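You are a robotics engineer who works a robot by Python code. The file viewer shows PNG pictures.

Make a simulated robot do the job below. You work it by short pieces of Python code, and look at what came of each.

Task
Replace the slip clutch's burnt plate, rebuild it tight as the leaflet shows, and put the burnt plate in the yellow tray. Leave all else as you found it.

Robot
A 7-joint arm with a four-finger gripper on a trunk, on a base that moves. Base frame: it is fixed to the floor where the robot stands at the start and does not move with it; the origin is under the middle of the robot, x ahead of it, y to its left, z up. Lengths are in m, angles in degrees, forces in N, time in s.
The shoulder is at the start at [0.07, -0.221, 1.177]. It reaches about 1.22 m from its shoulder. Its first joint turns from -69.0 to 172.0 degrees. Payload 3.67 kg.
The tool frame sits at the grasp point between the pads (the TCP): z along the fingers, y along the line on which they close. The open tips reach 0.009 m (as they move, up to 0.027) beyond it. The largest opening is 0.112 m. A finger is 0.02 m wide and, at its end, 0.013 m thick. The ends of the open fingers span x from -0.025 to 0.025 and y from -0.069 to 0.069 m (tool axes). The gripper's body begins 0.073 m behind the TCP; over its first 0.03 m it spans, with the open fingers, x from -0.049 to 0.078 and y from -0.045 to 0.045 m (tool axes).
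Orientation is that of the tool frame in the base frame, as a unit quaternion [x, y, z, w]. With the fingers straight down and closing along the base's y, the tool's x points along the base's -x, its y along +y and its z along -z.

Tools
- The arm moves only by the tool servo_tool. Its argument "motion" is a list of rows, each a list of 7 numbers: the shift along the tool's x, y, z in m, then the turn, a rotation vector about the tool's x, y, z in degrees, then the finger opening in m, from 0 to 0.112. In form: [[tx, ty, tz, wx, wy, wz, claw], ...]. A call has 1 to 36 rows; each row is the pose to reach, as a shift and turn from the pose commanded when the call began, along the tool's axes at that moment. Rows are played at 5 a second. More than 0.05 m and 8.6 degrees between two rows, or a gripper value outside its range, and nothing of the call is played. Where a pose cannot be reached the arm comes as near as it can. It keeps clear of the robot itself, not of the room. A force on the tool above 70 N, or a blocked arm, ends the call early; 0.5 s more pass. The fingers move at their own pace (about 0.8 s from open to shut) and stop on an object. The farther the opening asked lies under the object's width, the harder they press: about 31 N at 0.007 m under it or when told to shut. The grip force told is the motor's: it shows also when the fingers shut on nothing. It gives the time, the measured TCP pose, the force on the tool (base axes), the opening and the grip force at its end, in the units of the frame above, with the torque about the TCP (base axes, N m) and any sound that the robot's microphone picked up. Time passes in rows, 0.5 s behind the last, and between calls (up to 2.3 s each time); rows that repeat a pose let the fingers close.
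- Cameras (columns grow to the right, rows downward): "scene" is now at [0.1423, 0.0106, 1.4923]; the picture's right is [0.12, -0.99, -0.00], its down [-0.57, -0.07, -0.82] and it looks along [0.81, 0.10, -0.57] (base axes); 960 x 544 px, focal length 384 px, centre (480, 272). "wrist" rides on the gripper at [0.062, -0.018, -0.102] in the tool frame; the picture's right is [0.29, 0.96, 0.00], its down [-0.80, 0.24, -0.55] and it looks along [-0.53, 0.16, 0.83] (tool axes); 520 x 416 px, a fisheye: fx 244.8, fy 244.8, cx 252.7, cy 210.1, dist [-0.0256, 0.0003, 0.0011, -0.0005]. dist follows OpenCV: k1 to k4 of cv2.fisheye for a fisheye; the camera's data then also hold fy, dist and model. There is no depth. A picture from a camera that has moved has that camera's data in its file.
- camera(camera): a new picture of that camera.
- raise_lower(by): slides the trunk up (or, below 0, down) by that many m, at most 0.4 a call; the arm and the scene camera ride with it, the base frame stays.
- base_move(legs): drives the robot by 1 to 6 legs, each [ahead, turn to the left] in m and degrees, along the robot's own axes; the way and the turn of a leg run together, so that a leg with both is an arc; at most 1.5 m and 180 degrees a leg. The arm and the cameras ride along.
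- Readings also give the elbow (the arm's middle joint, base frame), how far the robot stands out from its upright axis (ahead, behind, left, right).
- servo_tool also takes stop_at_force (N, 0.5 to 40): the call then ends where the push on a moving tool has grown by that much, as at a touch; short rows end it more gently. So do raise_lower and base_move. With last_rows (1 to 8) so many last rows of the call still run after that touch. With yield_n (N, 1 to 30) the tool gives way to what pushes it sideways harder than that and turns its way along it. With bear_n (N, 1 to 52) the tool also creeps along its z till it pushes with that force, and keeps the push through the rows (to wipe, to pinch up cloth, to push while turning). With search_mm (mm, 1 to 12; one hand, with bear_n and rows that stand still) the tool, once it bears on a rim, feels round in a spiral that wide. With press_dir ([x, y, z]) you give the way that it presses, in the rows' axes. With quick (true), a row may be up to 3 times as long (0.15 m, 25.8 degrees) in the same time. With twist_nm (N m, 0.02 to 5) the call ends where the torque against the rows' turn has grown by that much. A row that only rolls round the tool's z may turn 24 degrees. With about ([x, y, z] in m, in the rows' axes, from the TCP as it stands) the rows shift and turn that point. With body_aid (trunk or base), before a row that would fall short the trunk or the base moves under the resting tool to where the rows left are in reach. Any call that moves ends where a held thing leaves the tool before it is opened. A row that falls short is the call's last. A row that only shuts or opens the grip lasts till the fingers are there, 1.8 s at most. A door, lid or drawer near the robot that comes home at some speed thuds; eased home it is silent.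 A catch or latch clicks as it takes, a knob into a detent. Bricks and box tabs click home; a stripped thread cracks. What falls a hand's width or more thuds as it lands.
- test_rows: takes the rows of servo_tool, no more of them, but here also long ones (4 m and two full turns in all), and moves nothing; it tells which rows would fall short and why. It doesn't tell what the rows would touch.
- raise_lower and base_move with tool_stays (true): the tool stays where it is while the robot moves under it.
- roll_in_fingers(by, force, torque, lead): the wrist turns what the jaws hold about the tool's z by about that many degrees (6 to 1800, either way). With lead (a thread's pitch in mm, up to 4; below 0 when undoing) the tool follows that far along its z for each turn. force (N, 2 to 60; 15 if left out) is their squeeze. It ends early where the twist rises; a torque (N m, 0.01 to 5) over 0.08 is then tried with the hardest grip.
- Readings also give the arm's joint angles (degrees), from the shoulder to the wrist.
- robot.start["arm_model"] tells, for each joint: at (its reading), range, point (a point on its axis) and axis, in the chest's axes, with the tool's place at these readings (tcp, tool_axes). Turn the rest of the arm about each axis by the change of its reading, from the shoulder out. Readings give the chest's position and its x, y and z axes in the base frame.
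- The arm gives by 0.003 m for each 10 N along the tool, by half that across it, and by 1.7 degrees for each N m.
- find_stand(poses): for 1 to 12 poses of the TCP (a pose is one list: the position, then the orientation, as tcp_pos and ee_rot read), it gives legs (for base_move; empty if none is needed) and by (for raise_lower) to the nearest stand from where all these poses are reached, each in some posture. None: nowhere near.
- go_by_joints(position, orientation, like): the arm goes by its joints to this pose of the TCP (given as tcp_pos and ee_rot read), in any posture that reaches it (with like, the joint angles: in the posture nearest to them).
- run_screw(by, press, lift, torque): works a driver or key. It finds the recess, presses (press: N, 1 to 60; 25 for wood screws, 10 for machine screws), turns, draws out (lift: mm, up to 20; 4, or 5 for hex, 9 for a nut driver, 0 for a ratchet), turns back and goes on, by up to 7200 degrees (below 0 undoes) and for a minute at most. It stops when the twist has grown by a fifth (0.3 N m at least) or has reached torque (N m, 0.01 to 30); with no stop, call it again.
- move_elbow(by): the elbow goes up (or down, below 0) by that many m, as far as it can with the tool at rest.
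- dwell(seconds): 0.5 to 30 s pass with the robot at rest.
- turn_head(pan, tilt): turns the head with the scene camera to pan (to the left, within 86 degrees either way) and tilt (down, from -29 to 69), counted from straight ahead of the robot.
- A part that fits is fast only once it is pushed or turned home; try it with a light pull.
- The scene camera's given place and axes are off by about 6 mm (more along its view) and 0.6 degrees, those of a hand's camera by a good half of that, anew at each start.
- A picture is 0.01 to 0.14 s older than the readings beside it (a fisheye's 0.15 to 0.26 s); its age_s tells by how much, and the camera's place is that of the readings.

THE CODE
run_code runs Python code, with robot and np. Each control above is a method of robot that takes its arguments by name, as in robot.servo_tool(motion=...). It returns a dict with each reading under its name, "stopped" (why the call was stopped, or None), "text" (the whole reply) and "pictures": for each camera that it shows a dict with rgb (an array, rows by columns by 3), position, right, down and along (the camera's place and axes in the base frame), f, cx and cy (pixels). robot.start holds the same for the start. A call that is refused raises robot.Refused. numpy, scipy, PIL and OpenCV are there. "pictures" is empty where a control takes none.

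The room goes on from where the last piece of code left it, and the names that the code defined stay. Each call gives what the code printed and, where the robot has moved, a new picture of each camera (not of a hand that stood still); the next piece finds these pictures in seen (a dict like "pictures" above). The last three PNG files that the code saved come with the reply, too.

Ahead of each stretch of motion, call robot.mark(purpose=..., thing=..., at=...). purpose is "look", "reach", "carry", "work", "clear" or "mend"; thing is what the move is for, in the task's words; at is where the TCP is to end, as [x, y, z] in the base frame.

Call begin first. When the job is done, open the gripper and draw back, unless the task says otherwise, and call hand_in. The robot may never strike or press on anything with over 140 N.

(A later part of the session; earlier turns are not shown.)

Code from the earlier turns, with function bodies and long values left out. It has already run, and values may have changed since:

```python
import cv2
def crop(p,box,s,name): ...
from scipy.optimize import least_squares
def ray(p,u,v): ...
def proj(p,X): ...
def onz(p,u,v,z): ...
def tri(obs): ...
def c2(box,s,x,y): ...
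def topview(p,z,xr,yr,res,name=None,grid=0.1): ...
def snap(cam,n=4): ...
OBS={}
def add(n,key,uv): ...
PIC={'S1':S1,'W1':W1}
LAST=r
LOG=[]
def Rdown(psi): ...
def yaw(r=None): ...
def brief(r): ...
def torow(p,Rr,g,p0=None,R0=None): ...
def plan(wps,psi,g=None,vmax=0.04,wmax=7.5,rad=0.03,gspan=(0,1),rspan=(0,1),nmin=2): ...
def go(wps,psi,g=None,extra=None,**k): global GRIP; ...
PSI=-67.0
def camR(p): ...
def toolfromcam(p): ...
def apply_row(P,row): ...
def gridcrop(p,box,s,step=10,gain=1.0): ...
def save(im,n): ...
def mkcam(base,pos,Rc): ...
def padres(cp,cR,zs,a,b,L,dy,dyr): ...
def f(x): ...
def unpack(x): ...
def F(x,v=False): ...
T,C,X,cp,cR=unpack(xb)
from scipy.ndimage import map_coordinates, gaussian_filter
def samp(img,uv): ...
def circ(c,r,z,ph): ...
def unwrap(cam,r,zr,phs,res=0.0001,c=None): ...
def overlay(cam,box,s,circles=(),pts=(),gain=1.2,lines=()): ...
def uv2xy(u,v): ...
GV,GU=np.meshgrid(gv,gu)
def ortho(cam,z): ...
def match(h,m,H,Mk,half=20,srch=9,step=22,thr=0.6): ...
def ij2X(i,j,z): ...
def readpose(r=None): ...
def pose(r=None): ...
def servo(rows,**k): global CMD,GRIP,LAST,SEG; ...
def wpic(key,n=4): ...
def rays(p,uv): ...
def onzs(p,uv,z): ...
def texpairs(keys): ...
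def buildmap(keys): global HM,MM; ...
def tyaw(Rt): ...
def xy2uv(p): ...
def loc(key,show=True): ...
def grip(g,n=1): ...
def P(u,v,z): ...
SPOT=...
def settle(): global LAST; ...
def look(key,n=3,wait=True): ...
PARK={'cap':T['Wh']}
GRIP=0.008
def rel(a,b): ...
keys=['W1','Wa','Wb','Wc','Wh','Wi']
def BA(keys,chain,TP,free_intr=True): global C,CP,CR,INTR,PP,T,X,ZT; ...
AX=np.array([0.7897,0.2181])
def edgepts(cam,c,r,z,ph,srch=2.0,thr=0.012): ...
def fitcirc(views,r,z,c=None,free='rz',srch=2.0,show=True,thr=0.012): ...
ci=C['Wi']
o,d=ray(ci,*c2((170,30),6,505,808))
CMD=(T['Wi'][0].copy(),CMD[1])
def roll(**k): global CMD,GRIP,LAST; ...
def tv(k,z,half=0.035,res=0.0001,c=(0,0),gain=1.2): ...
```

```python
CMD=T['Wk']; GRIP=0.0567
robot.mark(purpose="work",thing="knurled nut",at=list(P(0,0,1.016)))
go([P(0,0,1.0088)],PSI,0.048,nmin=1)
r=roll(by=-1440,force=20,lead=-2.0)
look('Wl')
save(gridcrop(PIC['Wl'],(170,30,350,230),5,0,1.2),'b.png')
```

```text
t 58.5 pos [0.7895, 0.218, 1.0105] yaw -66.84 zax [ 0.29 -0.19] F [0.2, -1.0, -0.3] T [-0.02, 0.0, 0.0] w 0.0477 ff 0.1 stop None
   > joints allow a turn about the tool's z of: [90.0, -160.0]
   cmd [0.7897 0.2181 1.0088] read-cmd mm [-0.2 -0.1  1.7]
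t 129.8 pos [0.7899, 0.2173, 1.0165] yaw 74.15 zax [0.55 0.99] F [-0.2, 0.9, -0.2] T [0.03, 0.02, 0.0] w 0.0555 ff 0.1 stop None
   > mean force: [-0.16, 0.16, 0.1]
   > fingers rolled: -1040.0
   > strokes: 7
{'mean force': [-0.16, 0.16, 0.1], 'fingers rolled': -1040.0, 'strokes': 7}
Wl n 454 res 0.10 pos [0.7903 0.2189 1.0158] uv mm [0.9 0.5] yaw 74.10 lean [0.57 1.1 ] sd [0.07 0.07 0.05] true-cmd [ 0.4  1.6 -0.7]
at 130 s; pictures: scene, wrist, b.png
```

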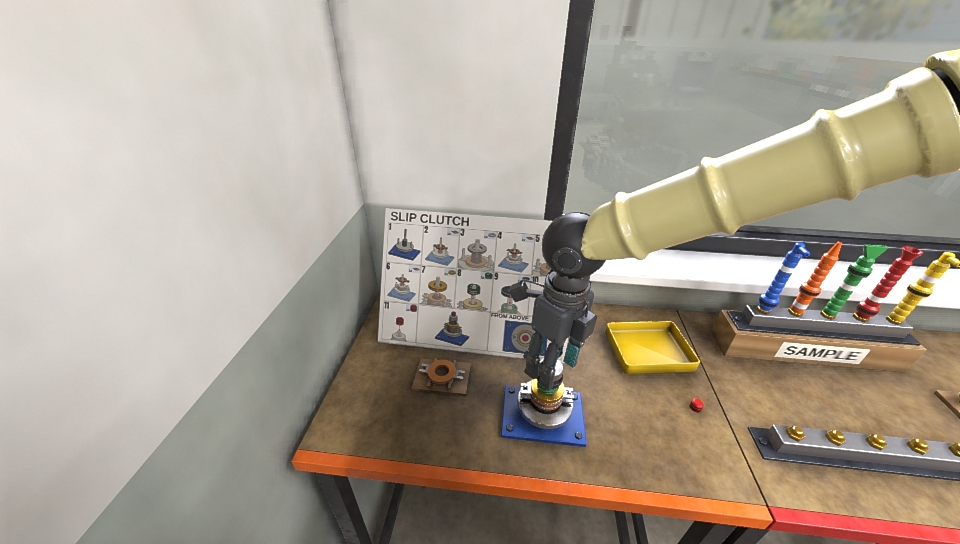

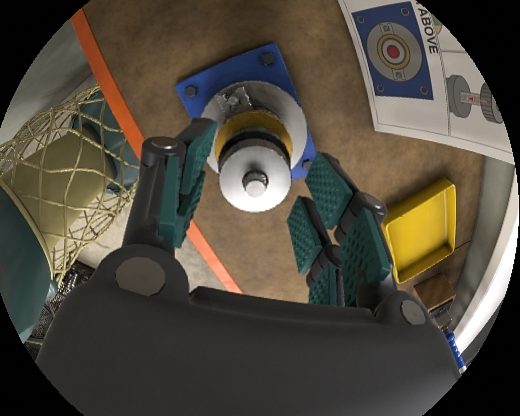

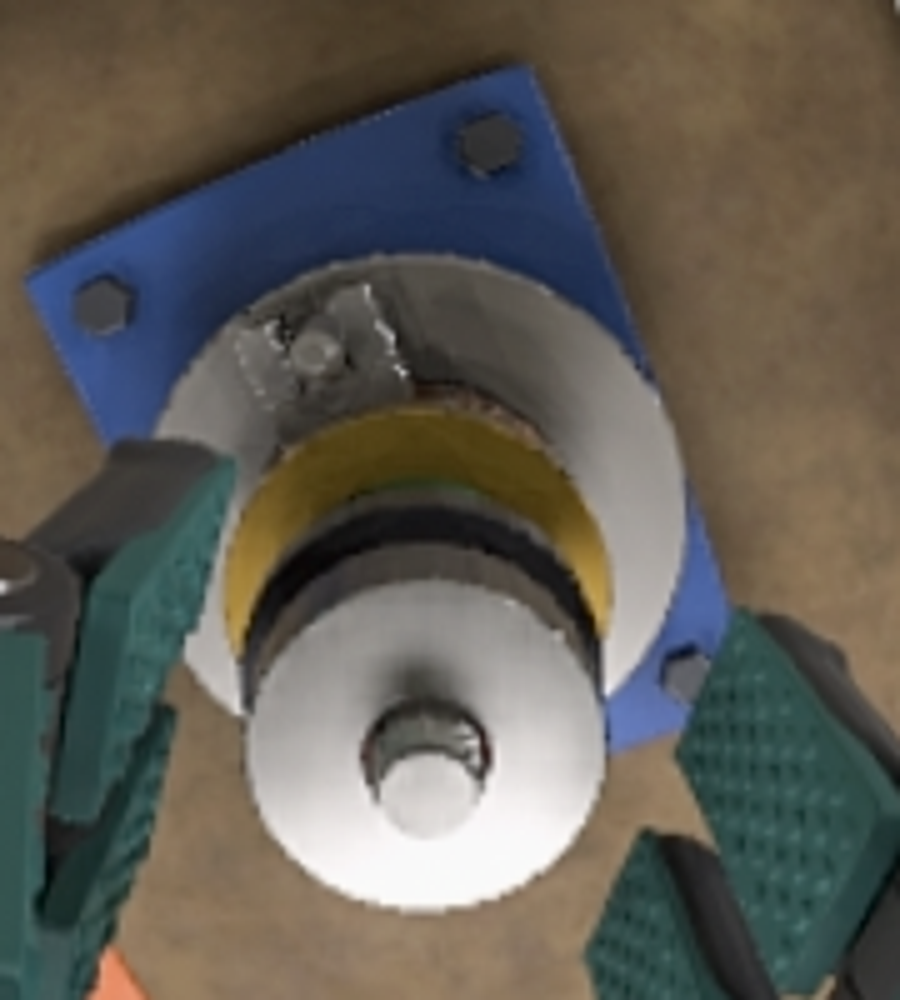

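```python
print(LAST['joint angles'],LAST['elbow'])
fitcirc([(C['Wl'],[(-180,180)])],0.020,0.9977,free='xyz')
fitcirc([(C['Wl'],[(-180,180)])],0.0053,1.006,free='xy')
fitcirc([(C['Wl'],[(60,210)])],0.0502,0.9021,free='xy')
for n,uv in [('sFL',(103,305)),('sBL',(490,143)),('sBR',(688,674)),('pinL',(316,350))]: add(n,'Wl',c2((170,30),5,*uv))
print(onz(C['Wl'],*OBS['pinL']['Wl'],0.9343),xy2uv(onz(C['Wl'],*OBS['pinL']['Wl'],0.9343)))
robot.mark(purpose="work",thing="knurled nut",at=list(P(0,0,1.022)))
r=roll(by=-1080,force=20,lead=-2.0); print(r['text'])
look('Wm')
save(gridcrop(PIC['Wm'],(170,30,350,230),5,0,1.2),'b.png')
```

```text
[136.4, 26.2, 44.0, 123.3, -61.9, -53.2, -160.3] [0.776, -0.1856, 1.5069]
uv mm [0.62 0.46] r 20.00 z 0.9960 n 115 med 0.20
uv mm [0.68 0.52] r 5.30 z 1.0060 n 101 med 0.37
uv mm [0.21 1.15] r 50.20 z 0.9021 n 50 med 0.20
[0.7747 0.2561 0.9343] [0.001  0.0409]
t 198.2 pos [0.7889, 0.2158, 1.0204] yaw 74.63 zax [0.29 1.52] F [-0.9, 0.2, -0.2] T [0.02, -0.01, 0.02] w 0.0555 ff 0.0 stop None
   > mean force: [0.08, 0.1, -0.02]
   > fingers rolled: -900.0
   > strokes: 6
{'mean force': [0.08, 0.1, -0.02], 'fingers rolled': -900.0, 'strokes': 6}
t: 198.2
tcp_pos: [0.7889, 0.2158, 1.0204]
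ee_rot: [0.795, 0.606, 0.01, -0.009]
contact_force: [-0.9, 0.2, -0.2]
mean force: [0.08, 0.1, -0.02]
wrist_torque: [0.02, -0.01, 0.02]
grip_width: 0.0555
finger_force: 0.0
joint angles: [136.5, 26.9, 44.5, 123.3, -61.6, -53.4, -161.3]
elbow: [0.7762, -0.193, 1.5049]
trunk travel left (down, up): [-0.625, 0.215]
robot x, y, heading: [0.2258, 0.0467, 22.7]
stands out: [0.642, 0.28, 0.3, 0.527]
chest position: [0.2259, 0.044, 1.1764]
chest axes: [[0.9218, 0.3877, -0.0002], [-0.3877, 0.9218, 0.0003], [0.0003, -0.0002, 1.0]]
head pan, tilt: [6.9, 35.1]
fingers rolled: -900.0
strokes: 6
Wm n 475 res 0.10 pos [0.7904 0.2188 1.0207] uv mm [0.9 0.3] yaw 74.66 lean [0.27 1.67] sd [0.07 0.07 0.05] true-cmd [1.5 3.  0.3]
at 199 s; pictures: scene, wrist, b.png
```

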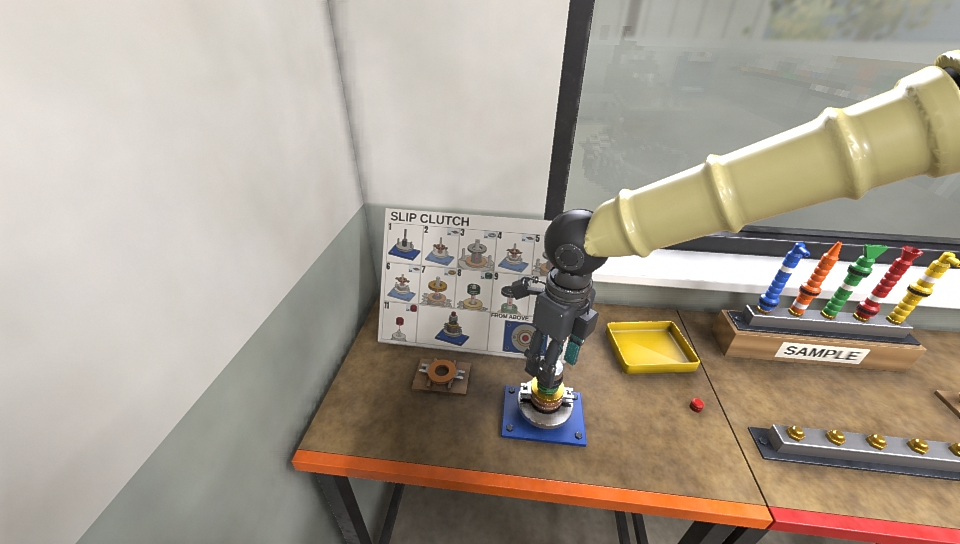

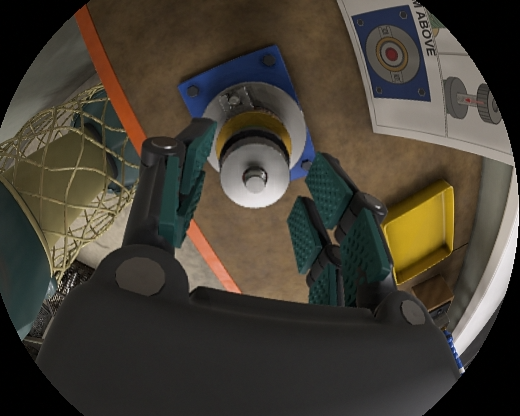

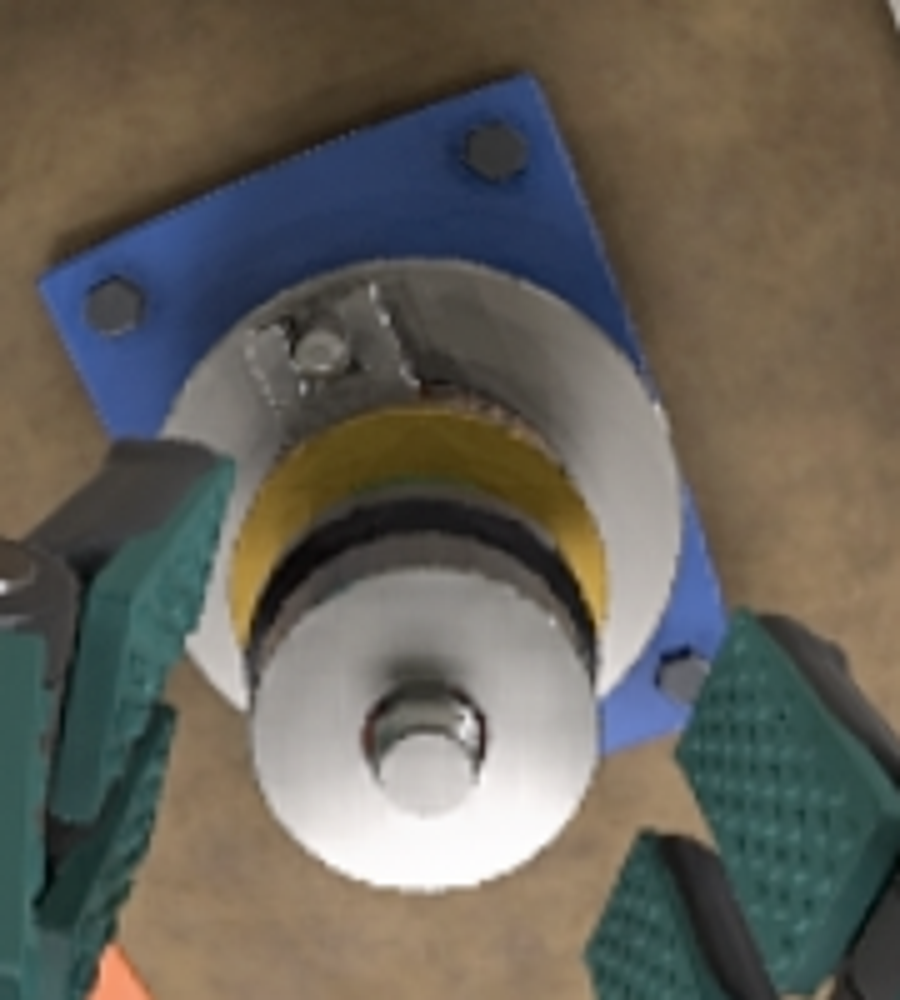

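```python
for k in('Wl','Wm'):
    fitcirc([(C[k],[(-180,180)])],0.020,0.9965,free='xyz')
    fitcirc([(C[k],[(-180,180)])],0.020,0.9965,free='z',c=uv2xy(0.0005,0.0004))
save(np.hstack([tv('Wl',0.996),tv('Wm',0.996)]),'a.png')
sc=snap('scene'); cs=mkcam(sc,C['S1']['position'],camR(C['S1']))
save(overlay(cs,(515,340,590,425),13,[(0.020,0.996),(0.020,0.982),(0.0228,0.976)]),'b.png')
```

```text
uv mm [0.62 0.48] r 20.00 z 0.9960 n 117 med 0.20
uv mm [0.5 0.4] r 20.00 z 0.9958 n 116 med 0.20
uv mm [0.78 0.78] r 20.00 z 0.9966 n 117 med 0.25
uv mm [0.5 0.4] r 20.00 z 0.9959 n 117 med 0.20
at 199 s; pictures: a.png, b.png
```

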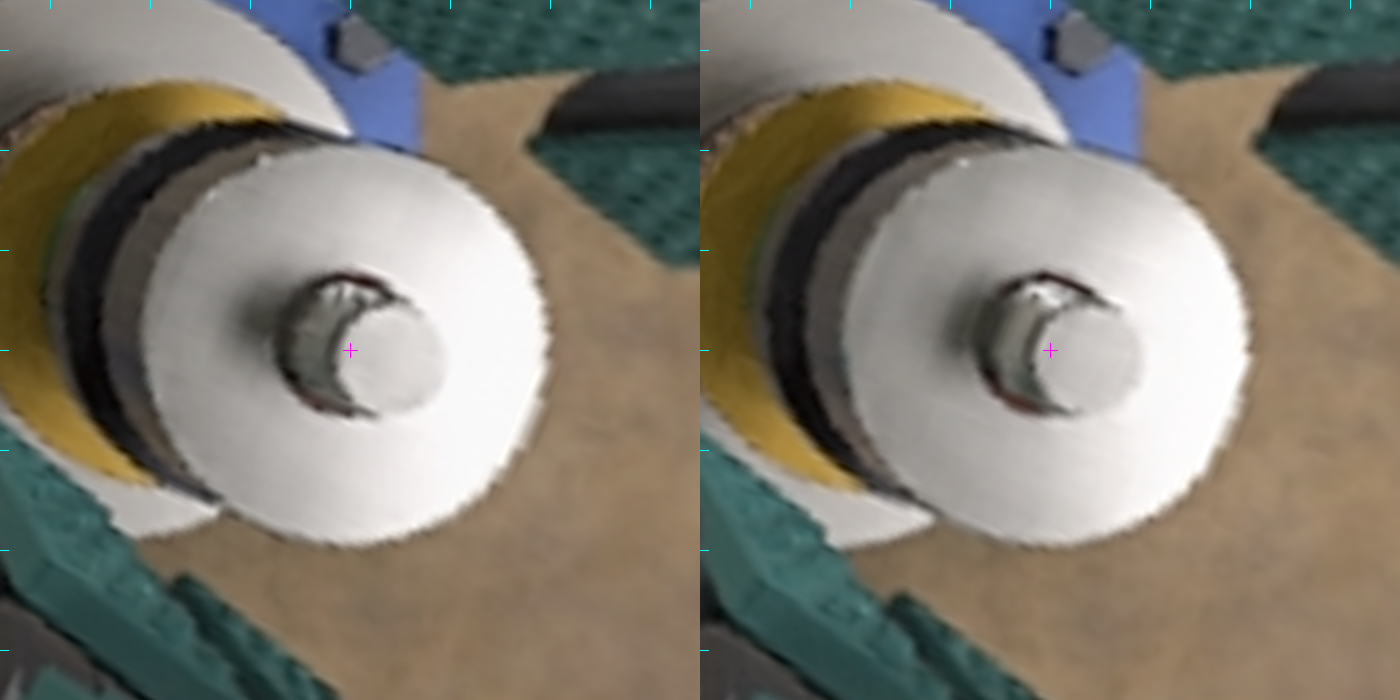

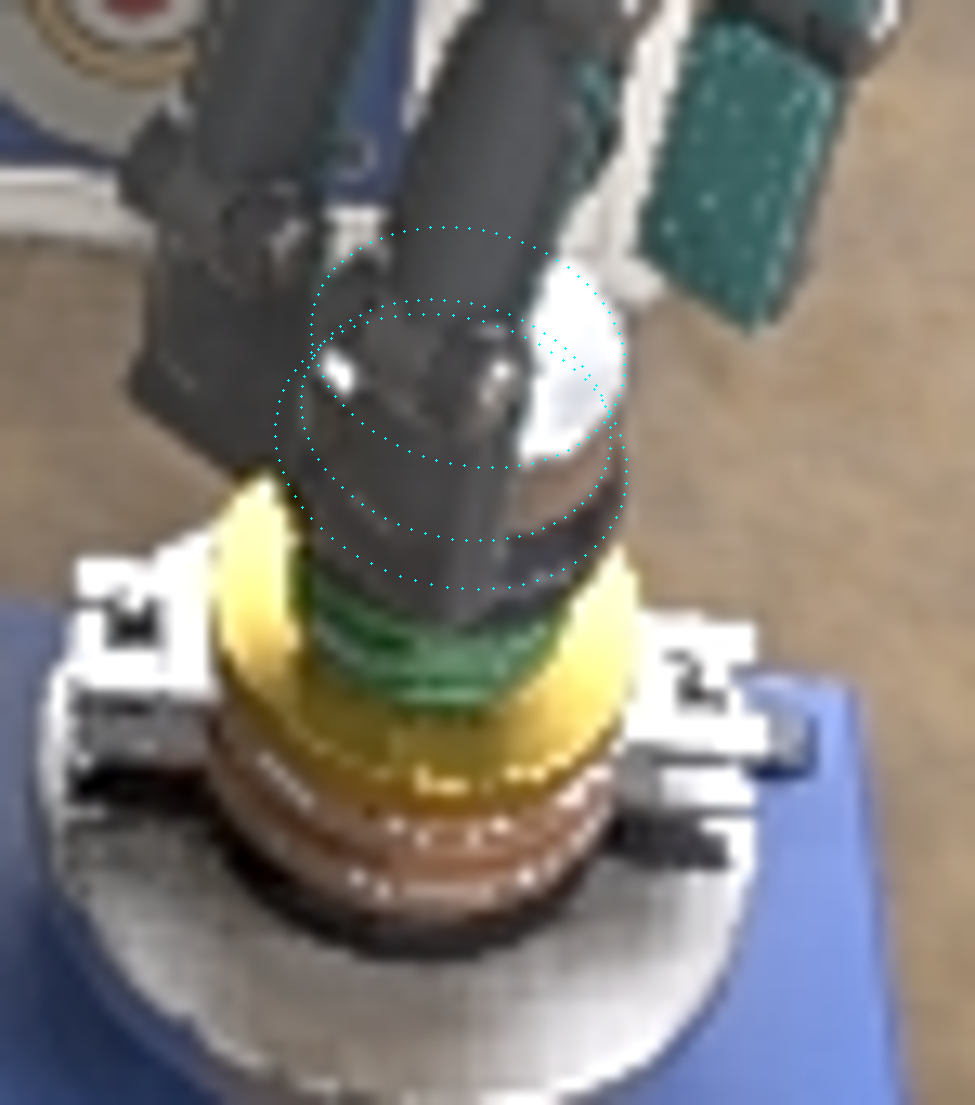

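```python
CMD=T['Wm']; GRIP=0.0555
robot.mark(purpose="reach",thing="knurled nut",at=list(P(0,0,1.0125)))
go([P(0.0005,0.0004,1.0125)],74.6,0.047,vmax=0.006)
grip(0.030)
look('Wn')
robot.mark(purpose="carry",thing="knurled nut",at=list(P(*SPOT['nut'],0.889)))
r=servo([[0,0,-z,0,0,0,0.030] for z in (0.003,0.007,0.012,0.018,0.025,0.032,0.038)],stop_at_force=10)
look('Wo'); save(gridcrop(PIC['Wo'],(170,30,350,230),5,0,1.2),'b.png')
```

```text
t 199.5 pos [0.7896, 0.2162, 1.0127] yaw 74.63 zax [ 0.39 -0.13] F [-0.6, 0.5, 0.3] T [0.01, -0.01, -0.01] w 0.047 ff 0.1 stop None
   > joints allow a turn about the tool's z of: [230.0, -20.0]
   cmd [0.79   0.2187 1.0125] read-cmd mm [-0.4 -2.5  0.2]
t 200.6 pos [0.7897, 0.2162, 1.0126] yaw 74.73 zax [ 0.32 -0.04] F [0.0, -0.3, 0.3] T [0.02, 0.05, -0.01] w 0.0381 ff 30.4 stop None
   > mean force: [-0.32, 0.13, 0.37]
   > joints allow a turn about the tool's z of: [230.0, -20.0]
   cmd [0.79   0.2187 1.0125] read-cmd mm [-0.3 -2.5  0.1]
Wn n 410 res 0.11 pos [0.7899 0.2183 1.0126] uv mm [0.3 0.1] yaw 74.66 lean [ 0.2  -0.01] sd [0.07 0.07 0.05] true-cmd [-0.1 -0.4  0.1]
t 203.3 pos [0.7882, 0.2168, 1.0509] yaw 74.73 zax [ 0.32 -0.04] F [-0.6, 0.0, -1.3] T [-0.02, -0.01, -0.01] w 0.0381 ff 30.8 stop None
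   > joints allow a turn about the tool's z of: [230.0, -10.0]
   cmd [0.79   0.2187 1.0505] read-cmd mm [-1.8 -1.9  0.4]
Wo n 448 res 0.09 pos [0.7889 0.2185 1.0518] uv mm [-0.6  0.7] yaw 74.67 lean [0.21 0.01] sd [0.08 0.08 0.06] true-cmd [-1.1 -0.2  1.3]
at 204 s; pictures: scene, wrist, b.png
```

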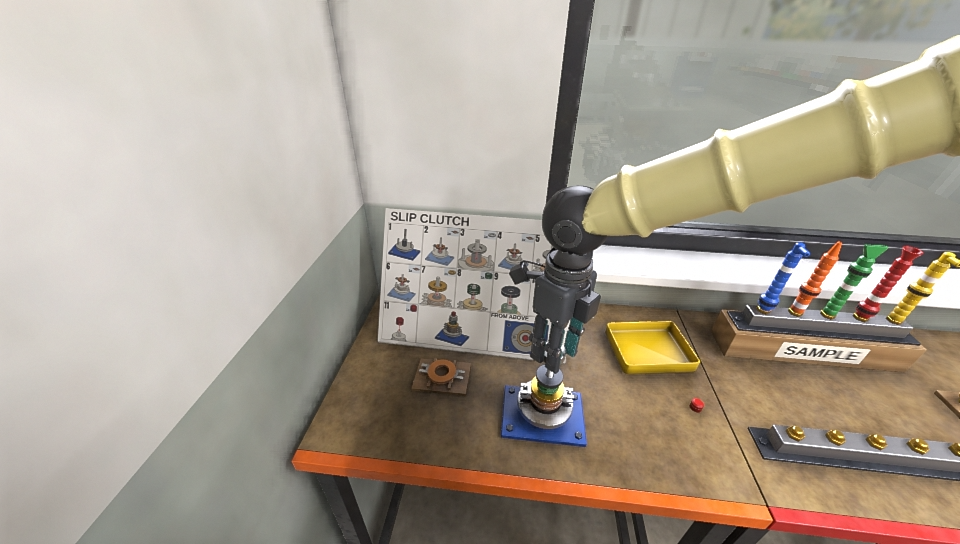

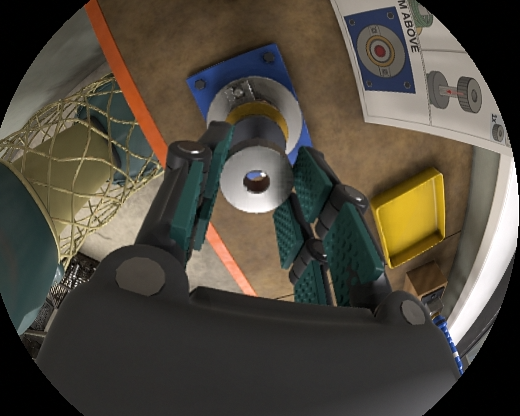

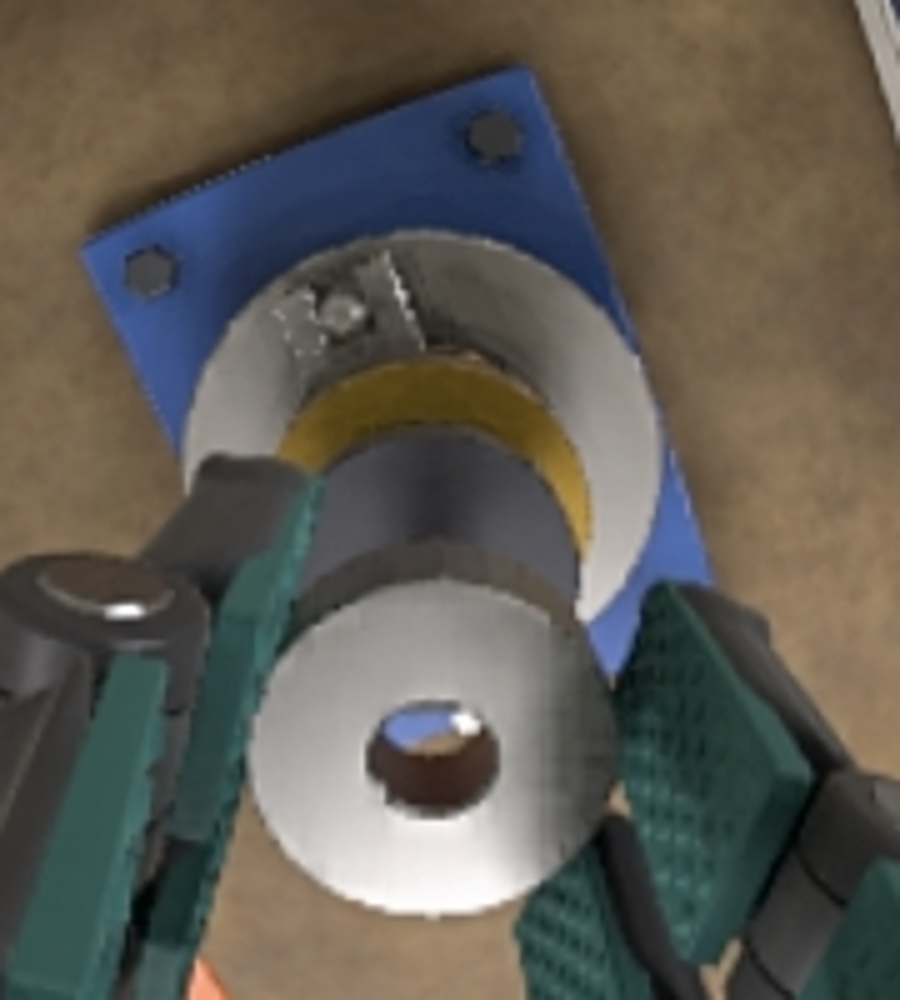

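```python
def touch(g,d0,d1,step=0.001,f=2.5,first=None):
    zs=([first] if first else [])+list(np.arange(d0,d1+1e-6,step))
    global CMD,GRIP
    c=CMD
    r=servo([[0,0,float(z),0,0,0,g] for z in zs],stop_at_force=f); GRIP=g
    if r['stopped']: CMD=(np.array([c[0][0],c[0][1],r['tcp_pos'][2]]),c[1])
    return r
s=SPOT['nut']
rows=plan([P(0.01,-0.10,1.055),P(*s,0.99),P(*s,0.893)],PSI,rad=0.05,rspan=(0,0.8),wmax=8.3)
print(len(rows),robot.test_rows(motion=rows)['text'])
servo(rows); print(LAST['joint angles'])
touch(0.030,0.002,0.009)
PARK['nut']=look('Wp')
```

```text
29 every row is in reach
t 209.9 pos [0.9284, 0.011, 0.8937] yaw -67.16 zax [ 0.26 -0.44] F [-0.9, -0.1, -1.0] T [-0.01, 0.01, 0.0] w 0.0381 ff 30.2 stop None
   > joints allow a turn about the tool's z of: [230.0, -130.0]
   cmd [0.9303 0.0137 0.893 ] read-cmd mm [-1.9 -2.7  0.7]
[140.5, 19.2, 3.3, 118.6, -41.0, -26.9, -62.2]
t 211.6 pos [0.9298, 0.012, 0.8898] yaw -67.16 zax [ 0.22 -0.29] F [-0.2, 0.6, -1.0] T [0.02, 0.01, -0.02] w 0.0381 ff 30.5 stop stopped in row 6: the force on the tool changed by as much as was asked; the commanded pose now lies on the row's line, as far along as the tool got
   > joints allow a turn about the tool's z of: [230.0, -130.0]
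   > stopped in row 6: the force on the tool changed by as much as was asked; the commanded pose now lies on the row's line, as far along as the tool got
Wp n 177 res 0.09 pos [0.9305 0.0127 0.888 ] uv mm [  49.7 -244. ] yaw -67.02 lean [ 0.18 -0.46] sd [0.04 0.03 0.04] true-cmd [ 0.1 -1.  -1.8]
at 212 s; pictures: scene, wrist
```

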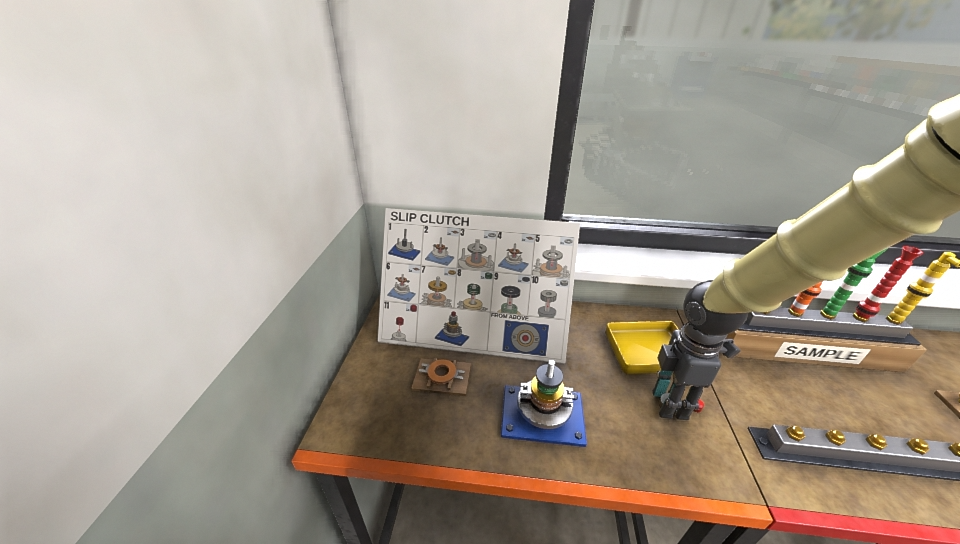

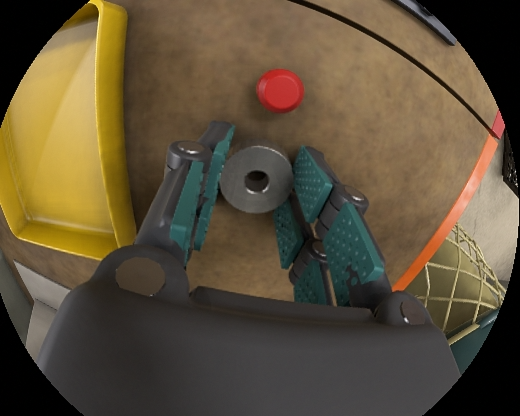

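```python
yy=np.array([0.056,0.04235,0.031,0.020]); zz=PP['pz']
sf=least_squares(lambda x:x[0]+np.sqrt(x[1]**2-(yy-x[2])**2)-zz,[-0.03,0.06,0.012]); print(sf.x,sf.fun)
tip=lambda w: sf.x[0]+np.sqrt(sf.x[1]**2-(w/2-sf.x[2])**2)
print([(w,round(tip(w),4)) for w in(0.02,0.038,0.045,0.056,0.066,0.07)])
S2=snap('scene',6); CS=mkcam(S2,C['S1']['position'],camR(C['S1']))
save(overlay(CS,(505,350,590,440),12,[(0.0228,0.976),(0.0228,0.968),(0.019,0.944),(0.028,0.944)]),'a.png')
def release(name,gopen,thing):
    global CMD
    CMD=(PARK[name][0].copy(),PARK[name][1])
    robot.mark(purpose="clear",thing=thing,at=list(CMD[0]+[0,0,0.05]))
    grip(gopen)
def fetch(thing,z,g,zc=1.052):
    robot.mark(purpose="reach",thing=thing,at=list(P(0,0,z)))
    u,v=xy2uv(CMD[0]); k=min(1,0.075/np.hypot(u,v))
    return go([CMD[0]+[0,0,0.07],P(u*k,v*k,zc),P(0,0,zc),P(0,0,z)],PSI,g,rad=[0.05,0.04,0.025],gspan=(0.15,1))
release('nut',0.052,'knurled nut')
fetch('black washer',0.9972,0.058)
look('Wq'); save(gridcrop(PIC['Wq'],(170,30,350,230),5,0,1.2),'b.png')
```

```text
[-0.0336  0.0613  0.0118] [-0.  0. -0.  0.]
[(0.02, np.float64(0.0276)), (0.038, np.float64(0.0272)), (0.045, np.float64(0.0267)), (0.056, np.float64(0.0255)), (0.066, np.float64(0.0239)), (0.07, np.float64(0.0231))]
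t 212.8 pos [0.9303, 0.013, 0.8886] yaw -67.00 zax [-0.1   0.06] F [-1.1, -0.2, -0.6] T [0.0, 0.01, -0.03] w 0.0521 ff 0.1 stop None
   > mean force: [-0.08, -0.25, -0.29]
   > joints allow a turn about the tool's z of: [230.0, -130.0]
   cmd [0.9305 0.0127 0.888 ] read-cmd mm [-0.2  0.3  0.6]
t 215.7 pos [0.789, 0.2163, 1.0006] yaw -67.00 zax [-0.06  0.32] F [-0.1, 0.0, -0.1] T [0.02, -0.01, -0.04] w 0.0582 ff 0.1 stop None
   > joints allow a turn about the tool's z of: [100.0, -160.0]
   cmd [0.7897 0.2181 0.9972] read-cmd mm [-0.7 -1.8  3.4]
Wq n 365 res 0.04 pos [0.7894 0.2167 0.9996] uv mm [-0.8 -1.1] yaw -67.11 lean [-0.04  0.28] sd [0.09 0.08 0.04] true-cmd [-0.3 -1.4  2.4]
at 216 s; pictures: scene, wrist, a.png, b.png
```

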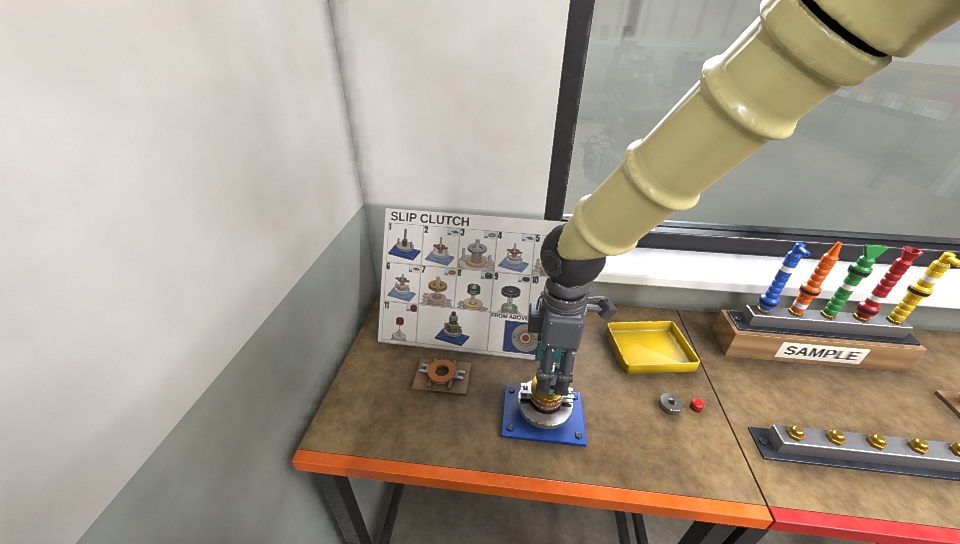

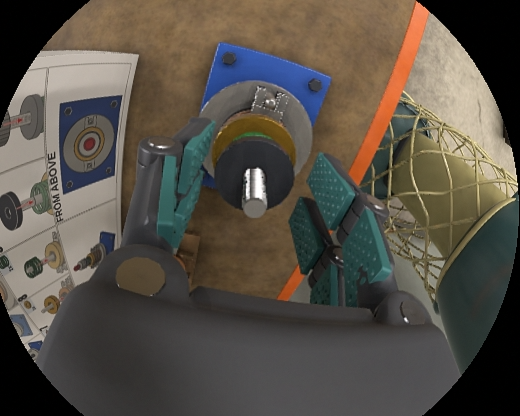

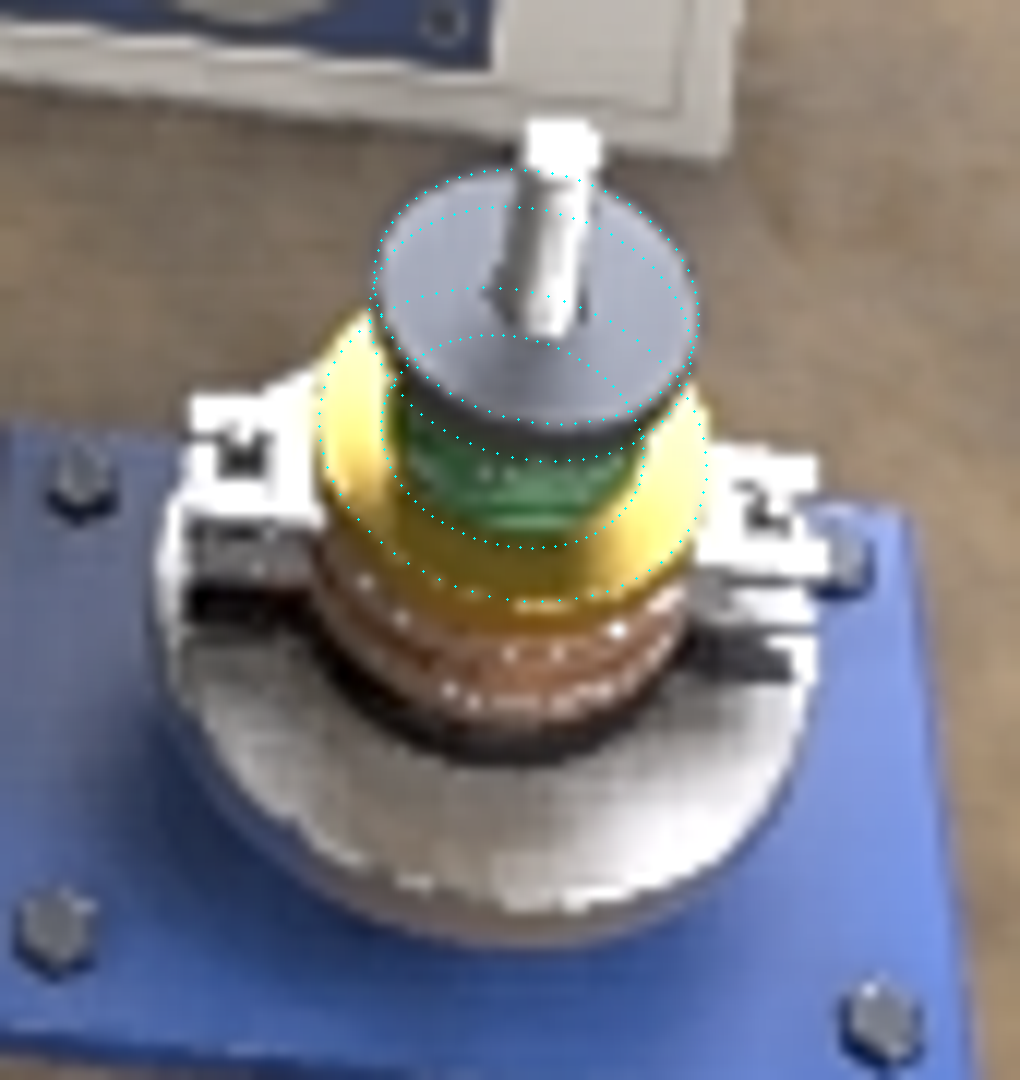

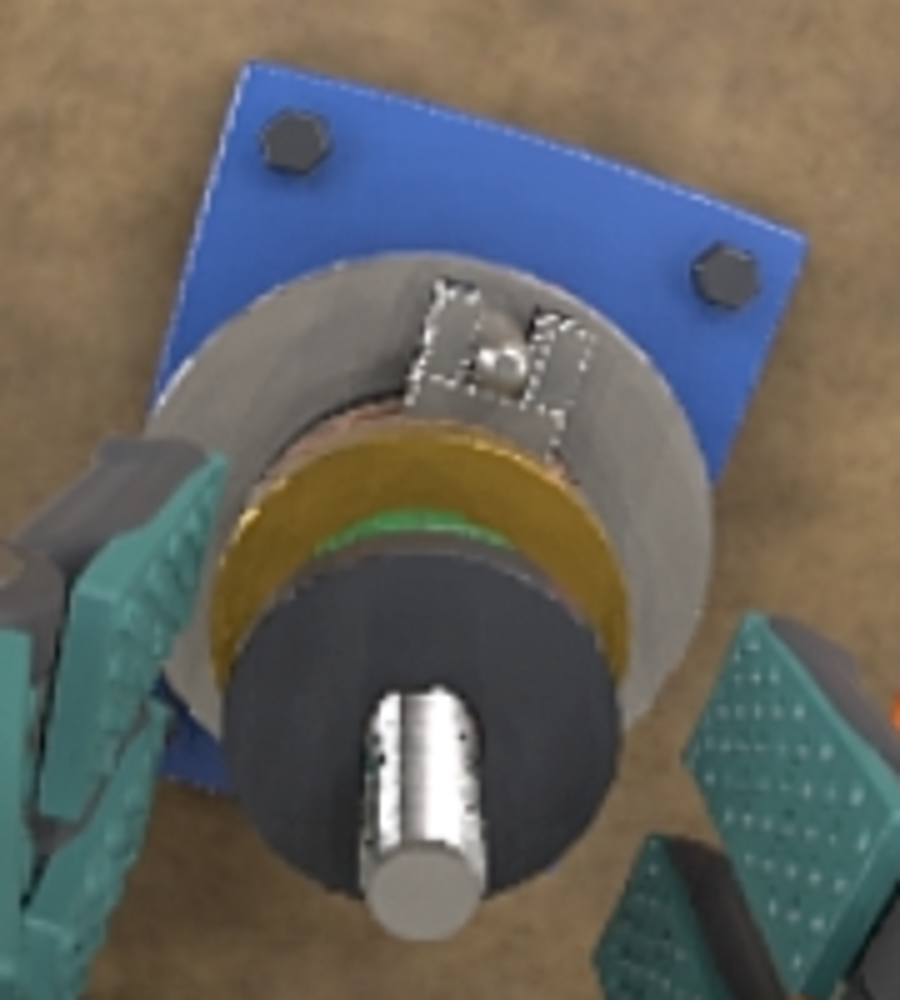

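```python
fitcirc([(C['Wq'],[(-180,180)])],0.0228,0.976,free='xyz')
fitcirc([(C['Wq'],[(-180,180)])],0.0228,0.976,free='rz')
fitcirc([(C['Wq'],[(-50,50)])],0.0228,0.968,free='z')
fitcirc([(C['Wq'],[(-180,180)])],0.0053,1.006,free='xyz')
def trust(key):
    global CMD
    CMD=(T[key][0].copy(),T[key][1])
def lift(z,g,f=10,v=0.012):
    d=z-CMD[0][2]; zs=[0.002,0.005,0.010]
    while zs[-1]+v<d: zs.append(zs[-1]+v)
    zs.append(d)
    return servo([torow(CMD[0]+[0,0,a],CMD[1],g) for a in zs],stop_at_force=f)
trust('Wq')
go([P(0,0,0.9968)],PSI,0.052,vmax=0.003)
grip(0.036)
GRAB={'nut':T['Wn'],'cap':T['Wd']}
GRAB['washer']=look('Wr')
robot.mark(purpose="carry",thing="black washer",at=list(P(*SPOT['washer'],0.886)))
lift(1.048,0.036)
look('Ws'); save(gridcrop(PIC['Ws'],(170,30,350,230),5,0,1.2),'b.png')
```

```text
uv mm [-0.11  0.24] r 22.80 z 0.9753 n 105 med 0.27
uv mm [0. 0.] r 22.71 z 0.9758 n 103 med 0.26
uv mm [0. 0.] r 22.80 z 0.9671 n 28 med 0.30
uv mm [ 0.89 -2.76] r 5.30 z 1.0102 n 106 med 0.23
t 217.1 pos [0.7885, 0.2171, 0.9971] yaw -67.00 zax [-0.06  0.32] F [0.4, 0.3, 0.3] T [0.05, 0.0, 0.0] w 0.0519 ff 0.0 stop None
   > joints allow a turn about the tool's z of: [100.0, -160.0]
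   cmd [0.7897 0.2181 0.9968] read-cmd mm [-1.2 -1.   0.3]
t 217.6 pos [0.7887, 0.2173, 0.9968] yaw -67.16 zax [ 0.22 -0.29] F [0.2, 0.6, 0.0] T [0.06, 0.04, 0.02] w 0.0435 ff 21.1 stop None
   > mean force: [0.25, 0.12, 0.16]
   > joints allow a turn about the tool's z of: [100.0, -160.0]
   cmd [0.7897 0.2181 0.9968] read-cmd mm [-1.  -0.8  0. ]
Wr n 357 res 0.03 pos [0.789  0.2185 0.9969] uv mm [-0.5  0.7] yaw -67.12 lean [ 0.21 -0.11] sd [0.08 0.08 0.04] true-cmd [-0.7  0.4  0.1]
t 220.9 pos [0.7881, 0.2192, 1.0482] yaw -67.16 zax [ 0.19 -0.13] F [0.7, -0.7, -0.8] T [-0.01, 0.0, 0.02] w 0.0435 ff 29.8 stop None
   > joints allow a turn about the tool's z of: [100.0, -160.0]
   cmd [0.7897 0.2181 1.048 ] read-cmd mm [-1.6  1.1  0.2]
Ws n 475 res 0.03 pos [0.7883 0.2188 1.0489] uv mm [-1.1  1.2] yaw -67.12 lean [ 0.19 -0.08] sd [0.11 0.1  0.05] true-cmd [-1.4  0.7  0.9]
at 221 s; pictures: scene, wrist, b.png
```

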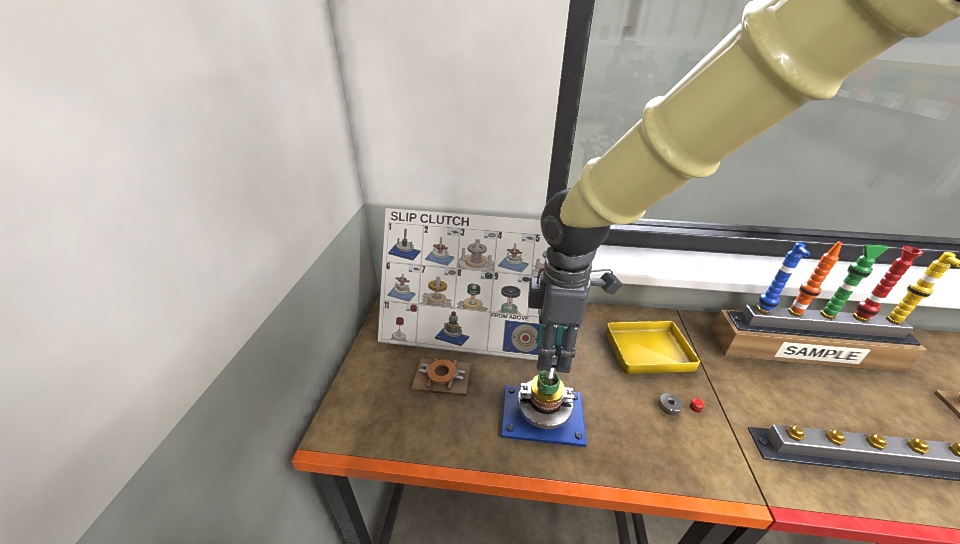

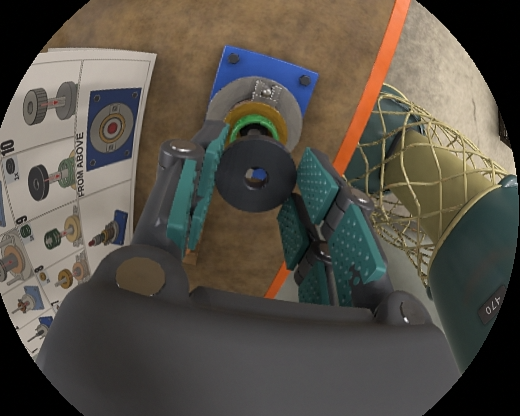

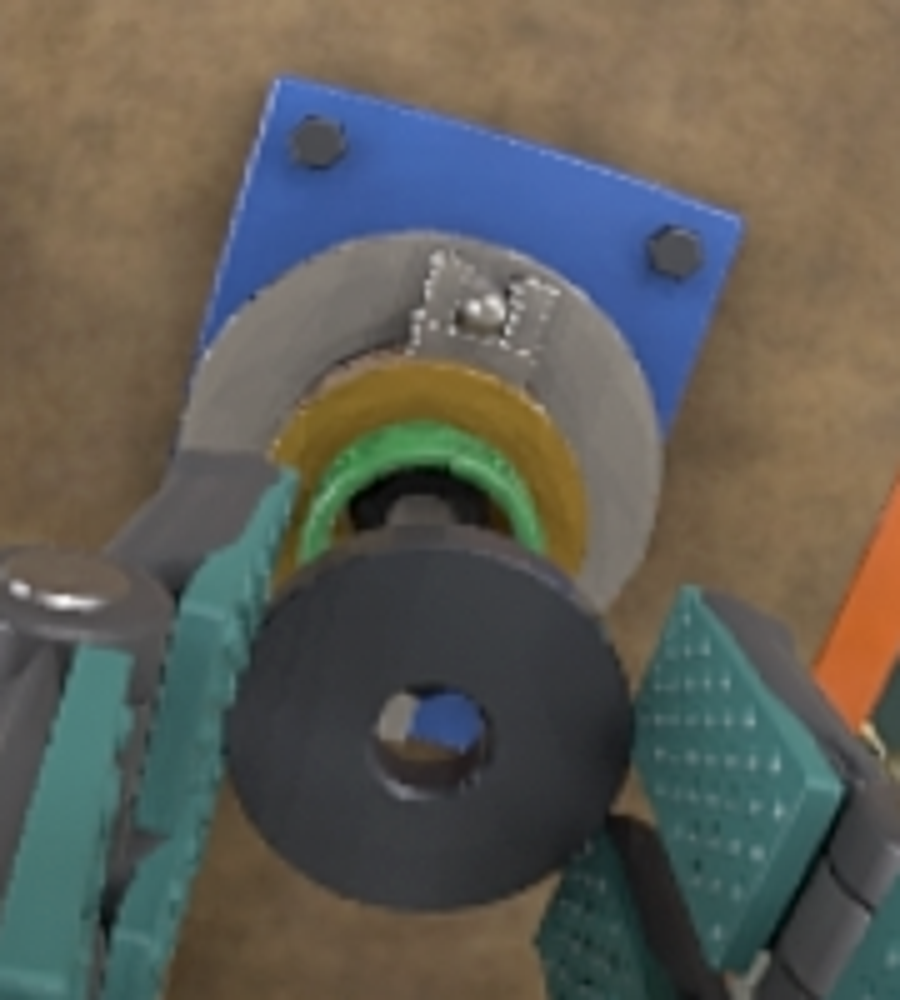

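```python
NP=0
def lk(wait=True):
    global NP
    NP+=1; k='P%d'%NP; look(k,wait=wait); return k
def park(name,zt,g,f=2.0):
    s=SPOT[name]; k=min(1,0.09/np.hypot(*s))
    go([P(s[0]*k,s[1]*k,CMD[0][2]),P(*s,0.96),P(*s,zt+0.0045)],PSI,rad=[0.04,0.05])
    r=touch(g,0.002,0.009,f=f); k=lk(); PARK[name]=T[k]; PKEY[name]=k; return k
PKEY={'cap':'Wh','nut':'Wp'}
def release(name,gopen,thing):
    global CMD
    CMD=(PARK[name][0].copy(),CMD[1])
    robot.mark(purpose="clear",thing=thing,at=list(CMD[0]+[0,0,0.05]))
    grip(gopen)
k=park('washer',0.887,0.036)
assert abs(T[k][0][2]-0.887)<0.003
S3=snap('scene',6); CS=mkcam(S3,C['S1']['position'],camR(C['S1']))
save(overlay(CS,(505,350,590,440),12,[(0.018,0.968),(0.018,0.944),(0.028,0.944)]),'a.png')
release('washer',0.056,'black washer')
fetch('green spring',0.985,0.052)
k=lk(); save(gridcrop(PIC[k],(170,30,350,250),5,0,1.2),'b.png')
```

```text
t 223.8 pos [0.9096, 0.0645, 0.8937] yaw -67.16 zax [ 0.19 -0.13] F [-0.4, 0.0, -1.3] T [0.0, -0.01, 0.02] w 0.0435 ff 30.5 stop None
   > joints allow a turn about the tool's z of: [190.0, -140.0]
   cmd [0.9089 0.0644 0.8915] read-cmd mm [0.7 0.1 2.2]
t 225.1 pos [0.9087, 0.0653, 0.8899] yaw -67.16 zax [ 0.19 -0.13] F [0.3, -0.5, -1.6] T [-0.05, -0.02, 0.03] w 0.0435 ff 30.7 stop stopped in row 4: the force on the tool changed by as much as was asked; the commanded pose now lies on the row's line, as far along as the tool got
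   > joints allow a turn about the tool's z of: [200.0, -140.0]
   > stopped in row 4: the force on the tool changed by as much as was asked; the commanded pose now lies on the row's line, as far along as the tool got
P1 n 258 res 0.12 pos [0.9085 0.0657 0.888 ] uv mm [  50.1 -186.6] yaw -67.09 lean [ 0.23 -0.11] sd [0.03 0.04 0.03] true-cmd [-0.4  1.3 -1.9]
t 226.2 pos [0.9089, 0.0656, 0.8884] yaw -67.16 zax [ 0.19 -0.13] F [0.0, -1.3, -0.3] T [0.0, 0.0, 0.0] w 0.0556 ff 0.1 stop None
   > mean force: [0.15, 0.08, -0.1]
   > joints allow a turn about the tool's z of: [200.0, -140.0]
   cmd [0.9085 0.0657 0.888 ] read-cmd mm [ 0.4 -0.1  0.4]
t 229.0 pos [0.7893, 0.2157, 0.9878] yaw -67.16 zax [ 0.03 -0.16] F [-0.4, -0.2, -0.8] T [0.02, 0.03, 0.0] w 0.0514 ff 0.1 stop None
   > joints allow a turn about the tool's z of: [90.0, -160.0]
   cmd [0.7897 0.2181 0.985 ] read-cmd mm [-0.4 -2.4  2.8]
P2 n 326 res 0.04 pos [0.7906 0.2166 0.9866] uv mm [ 0.3 -1.7] yaw -67.12 lean [ 0.13 -0.1 ] sd [0.08 0.07 0.04] true-cmd [ 0.9 -1.5  1.6]
at 230 s; pictures: scene, wrist, a.png, b.png
```

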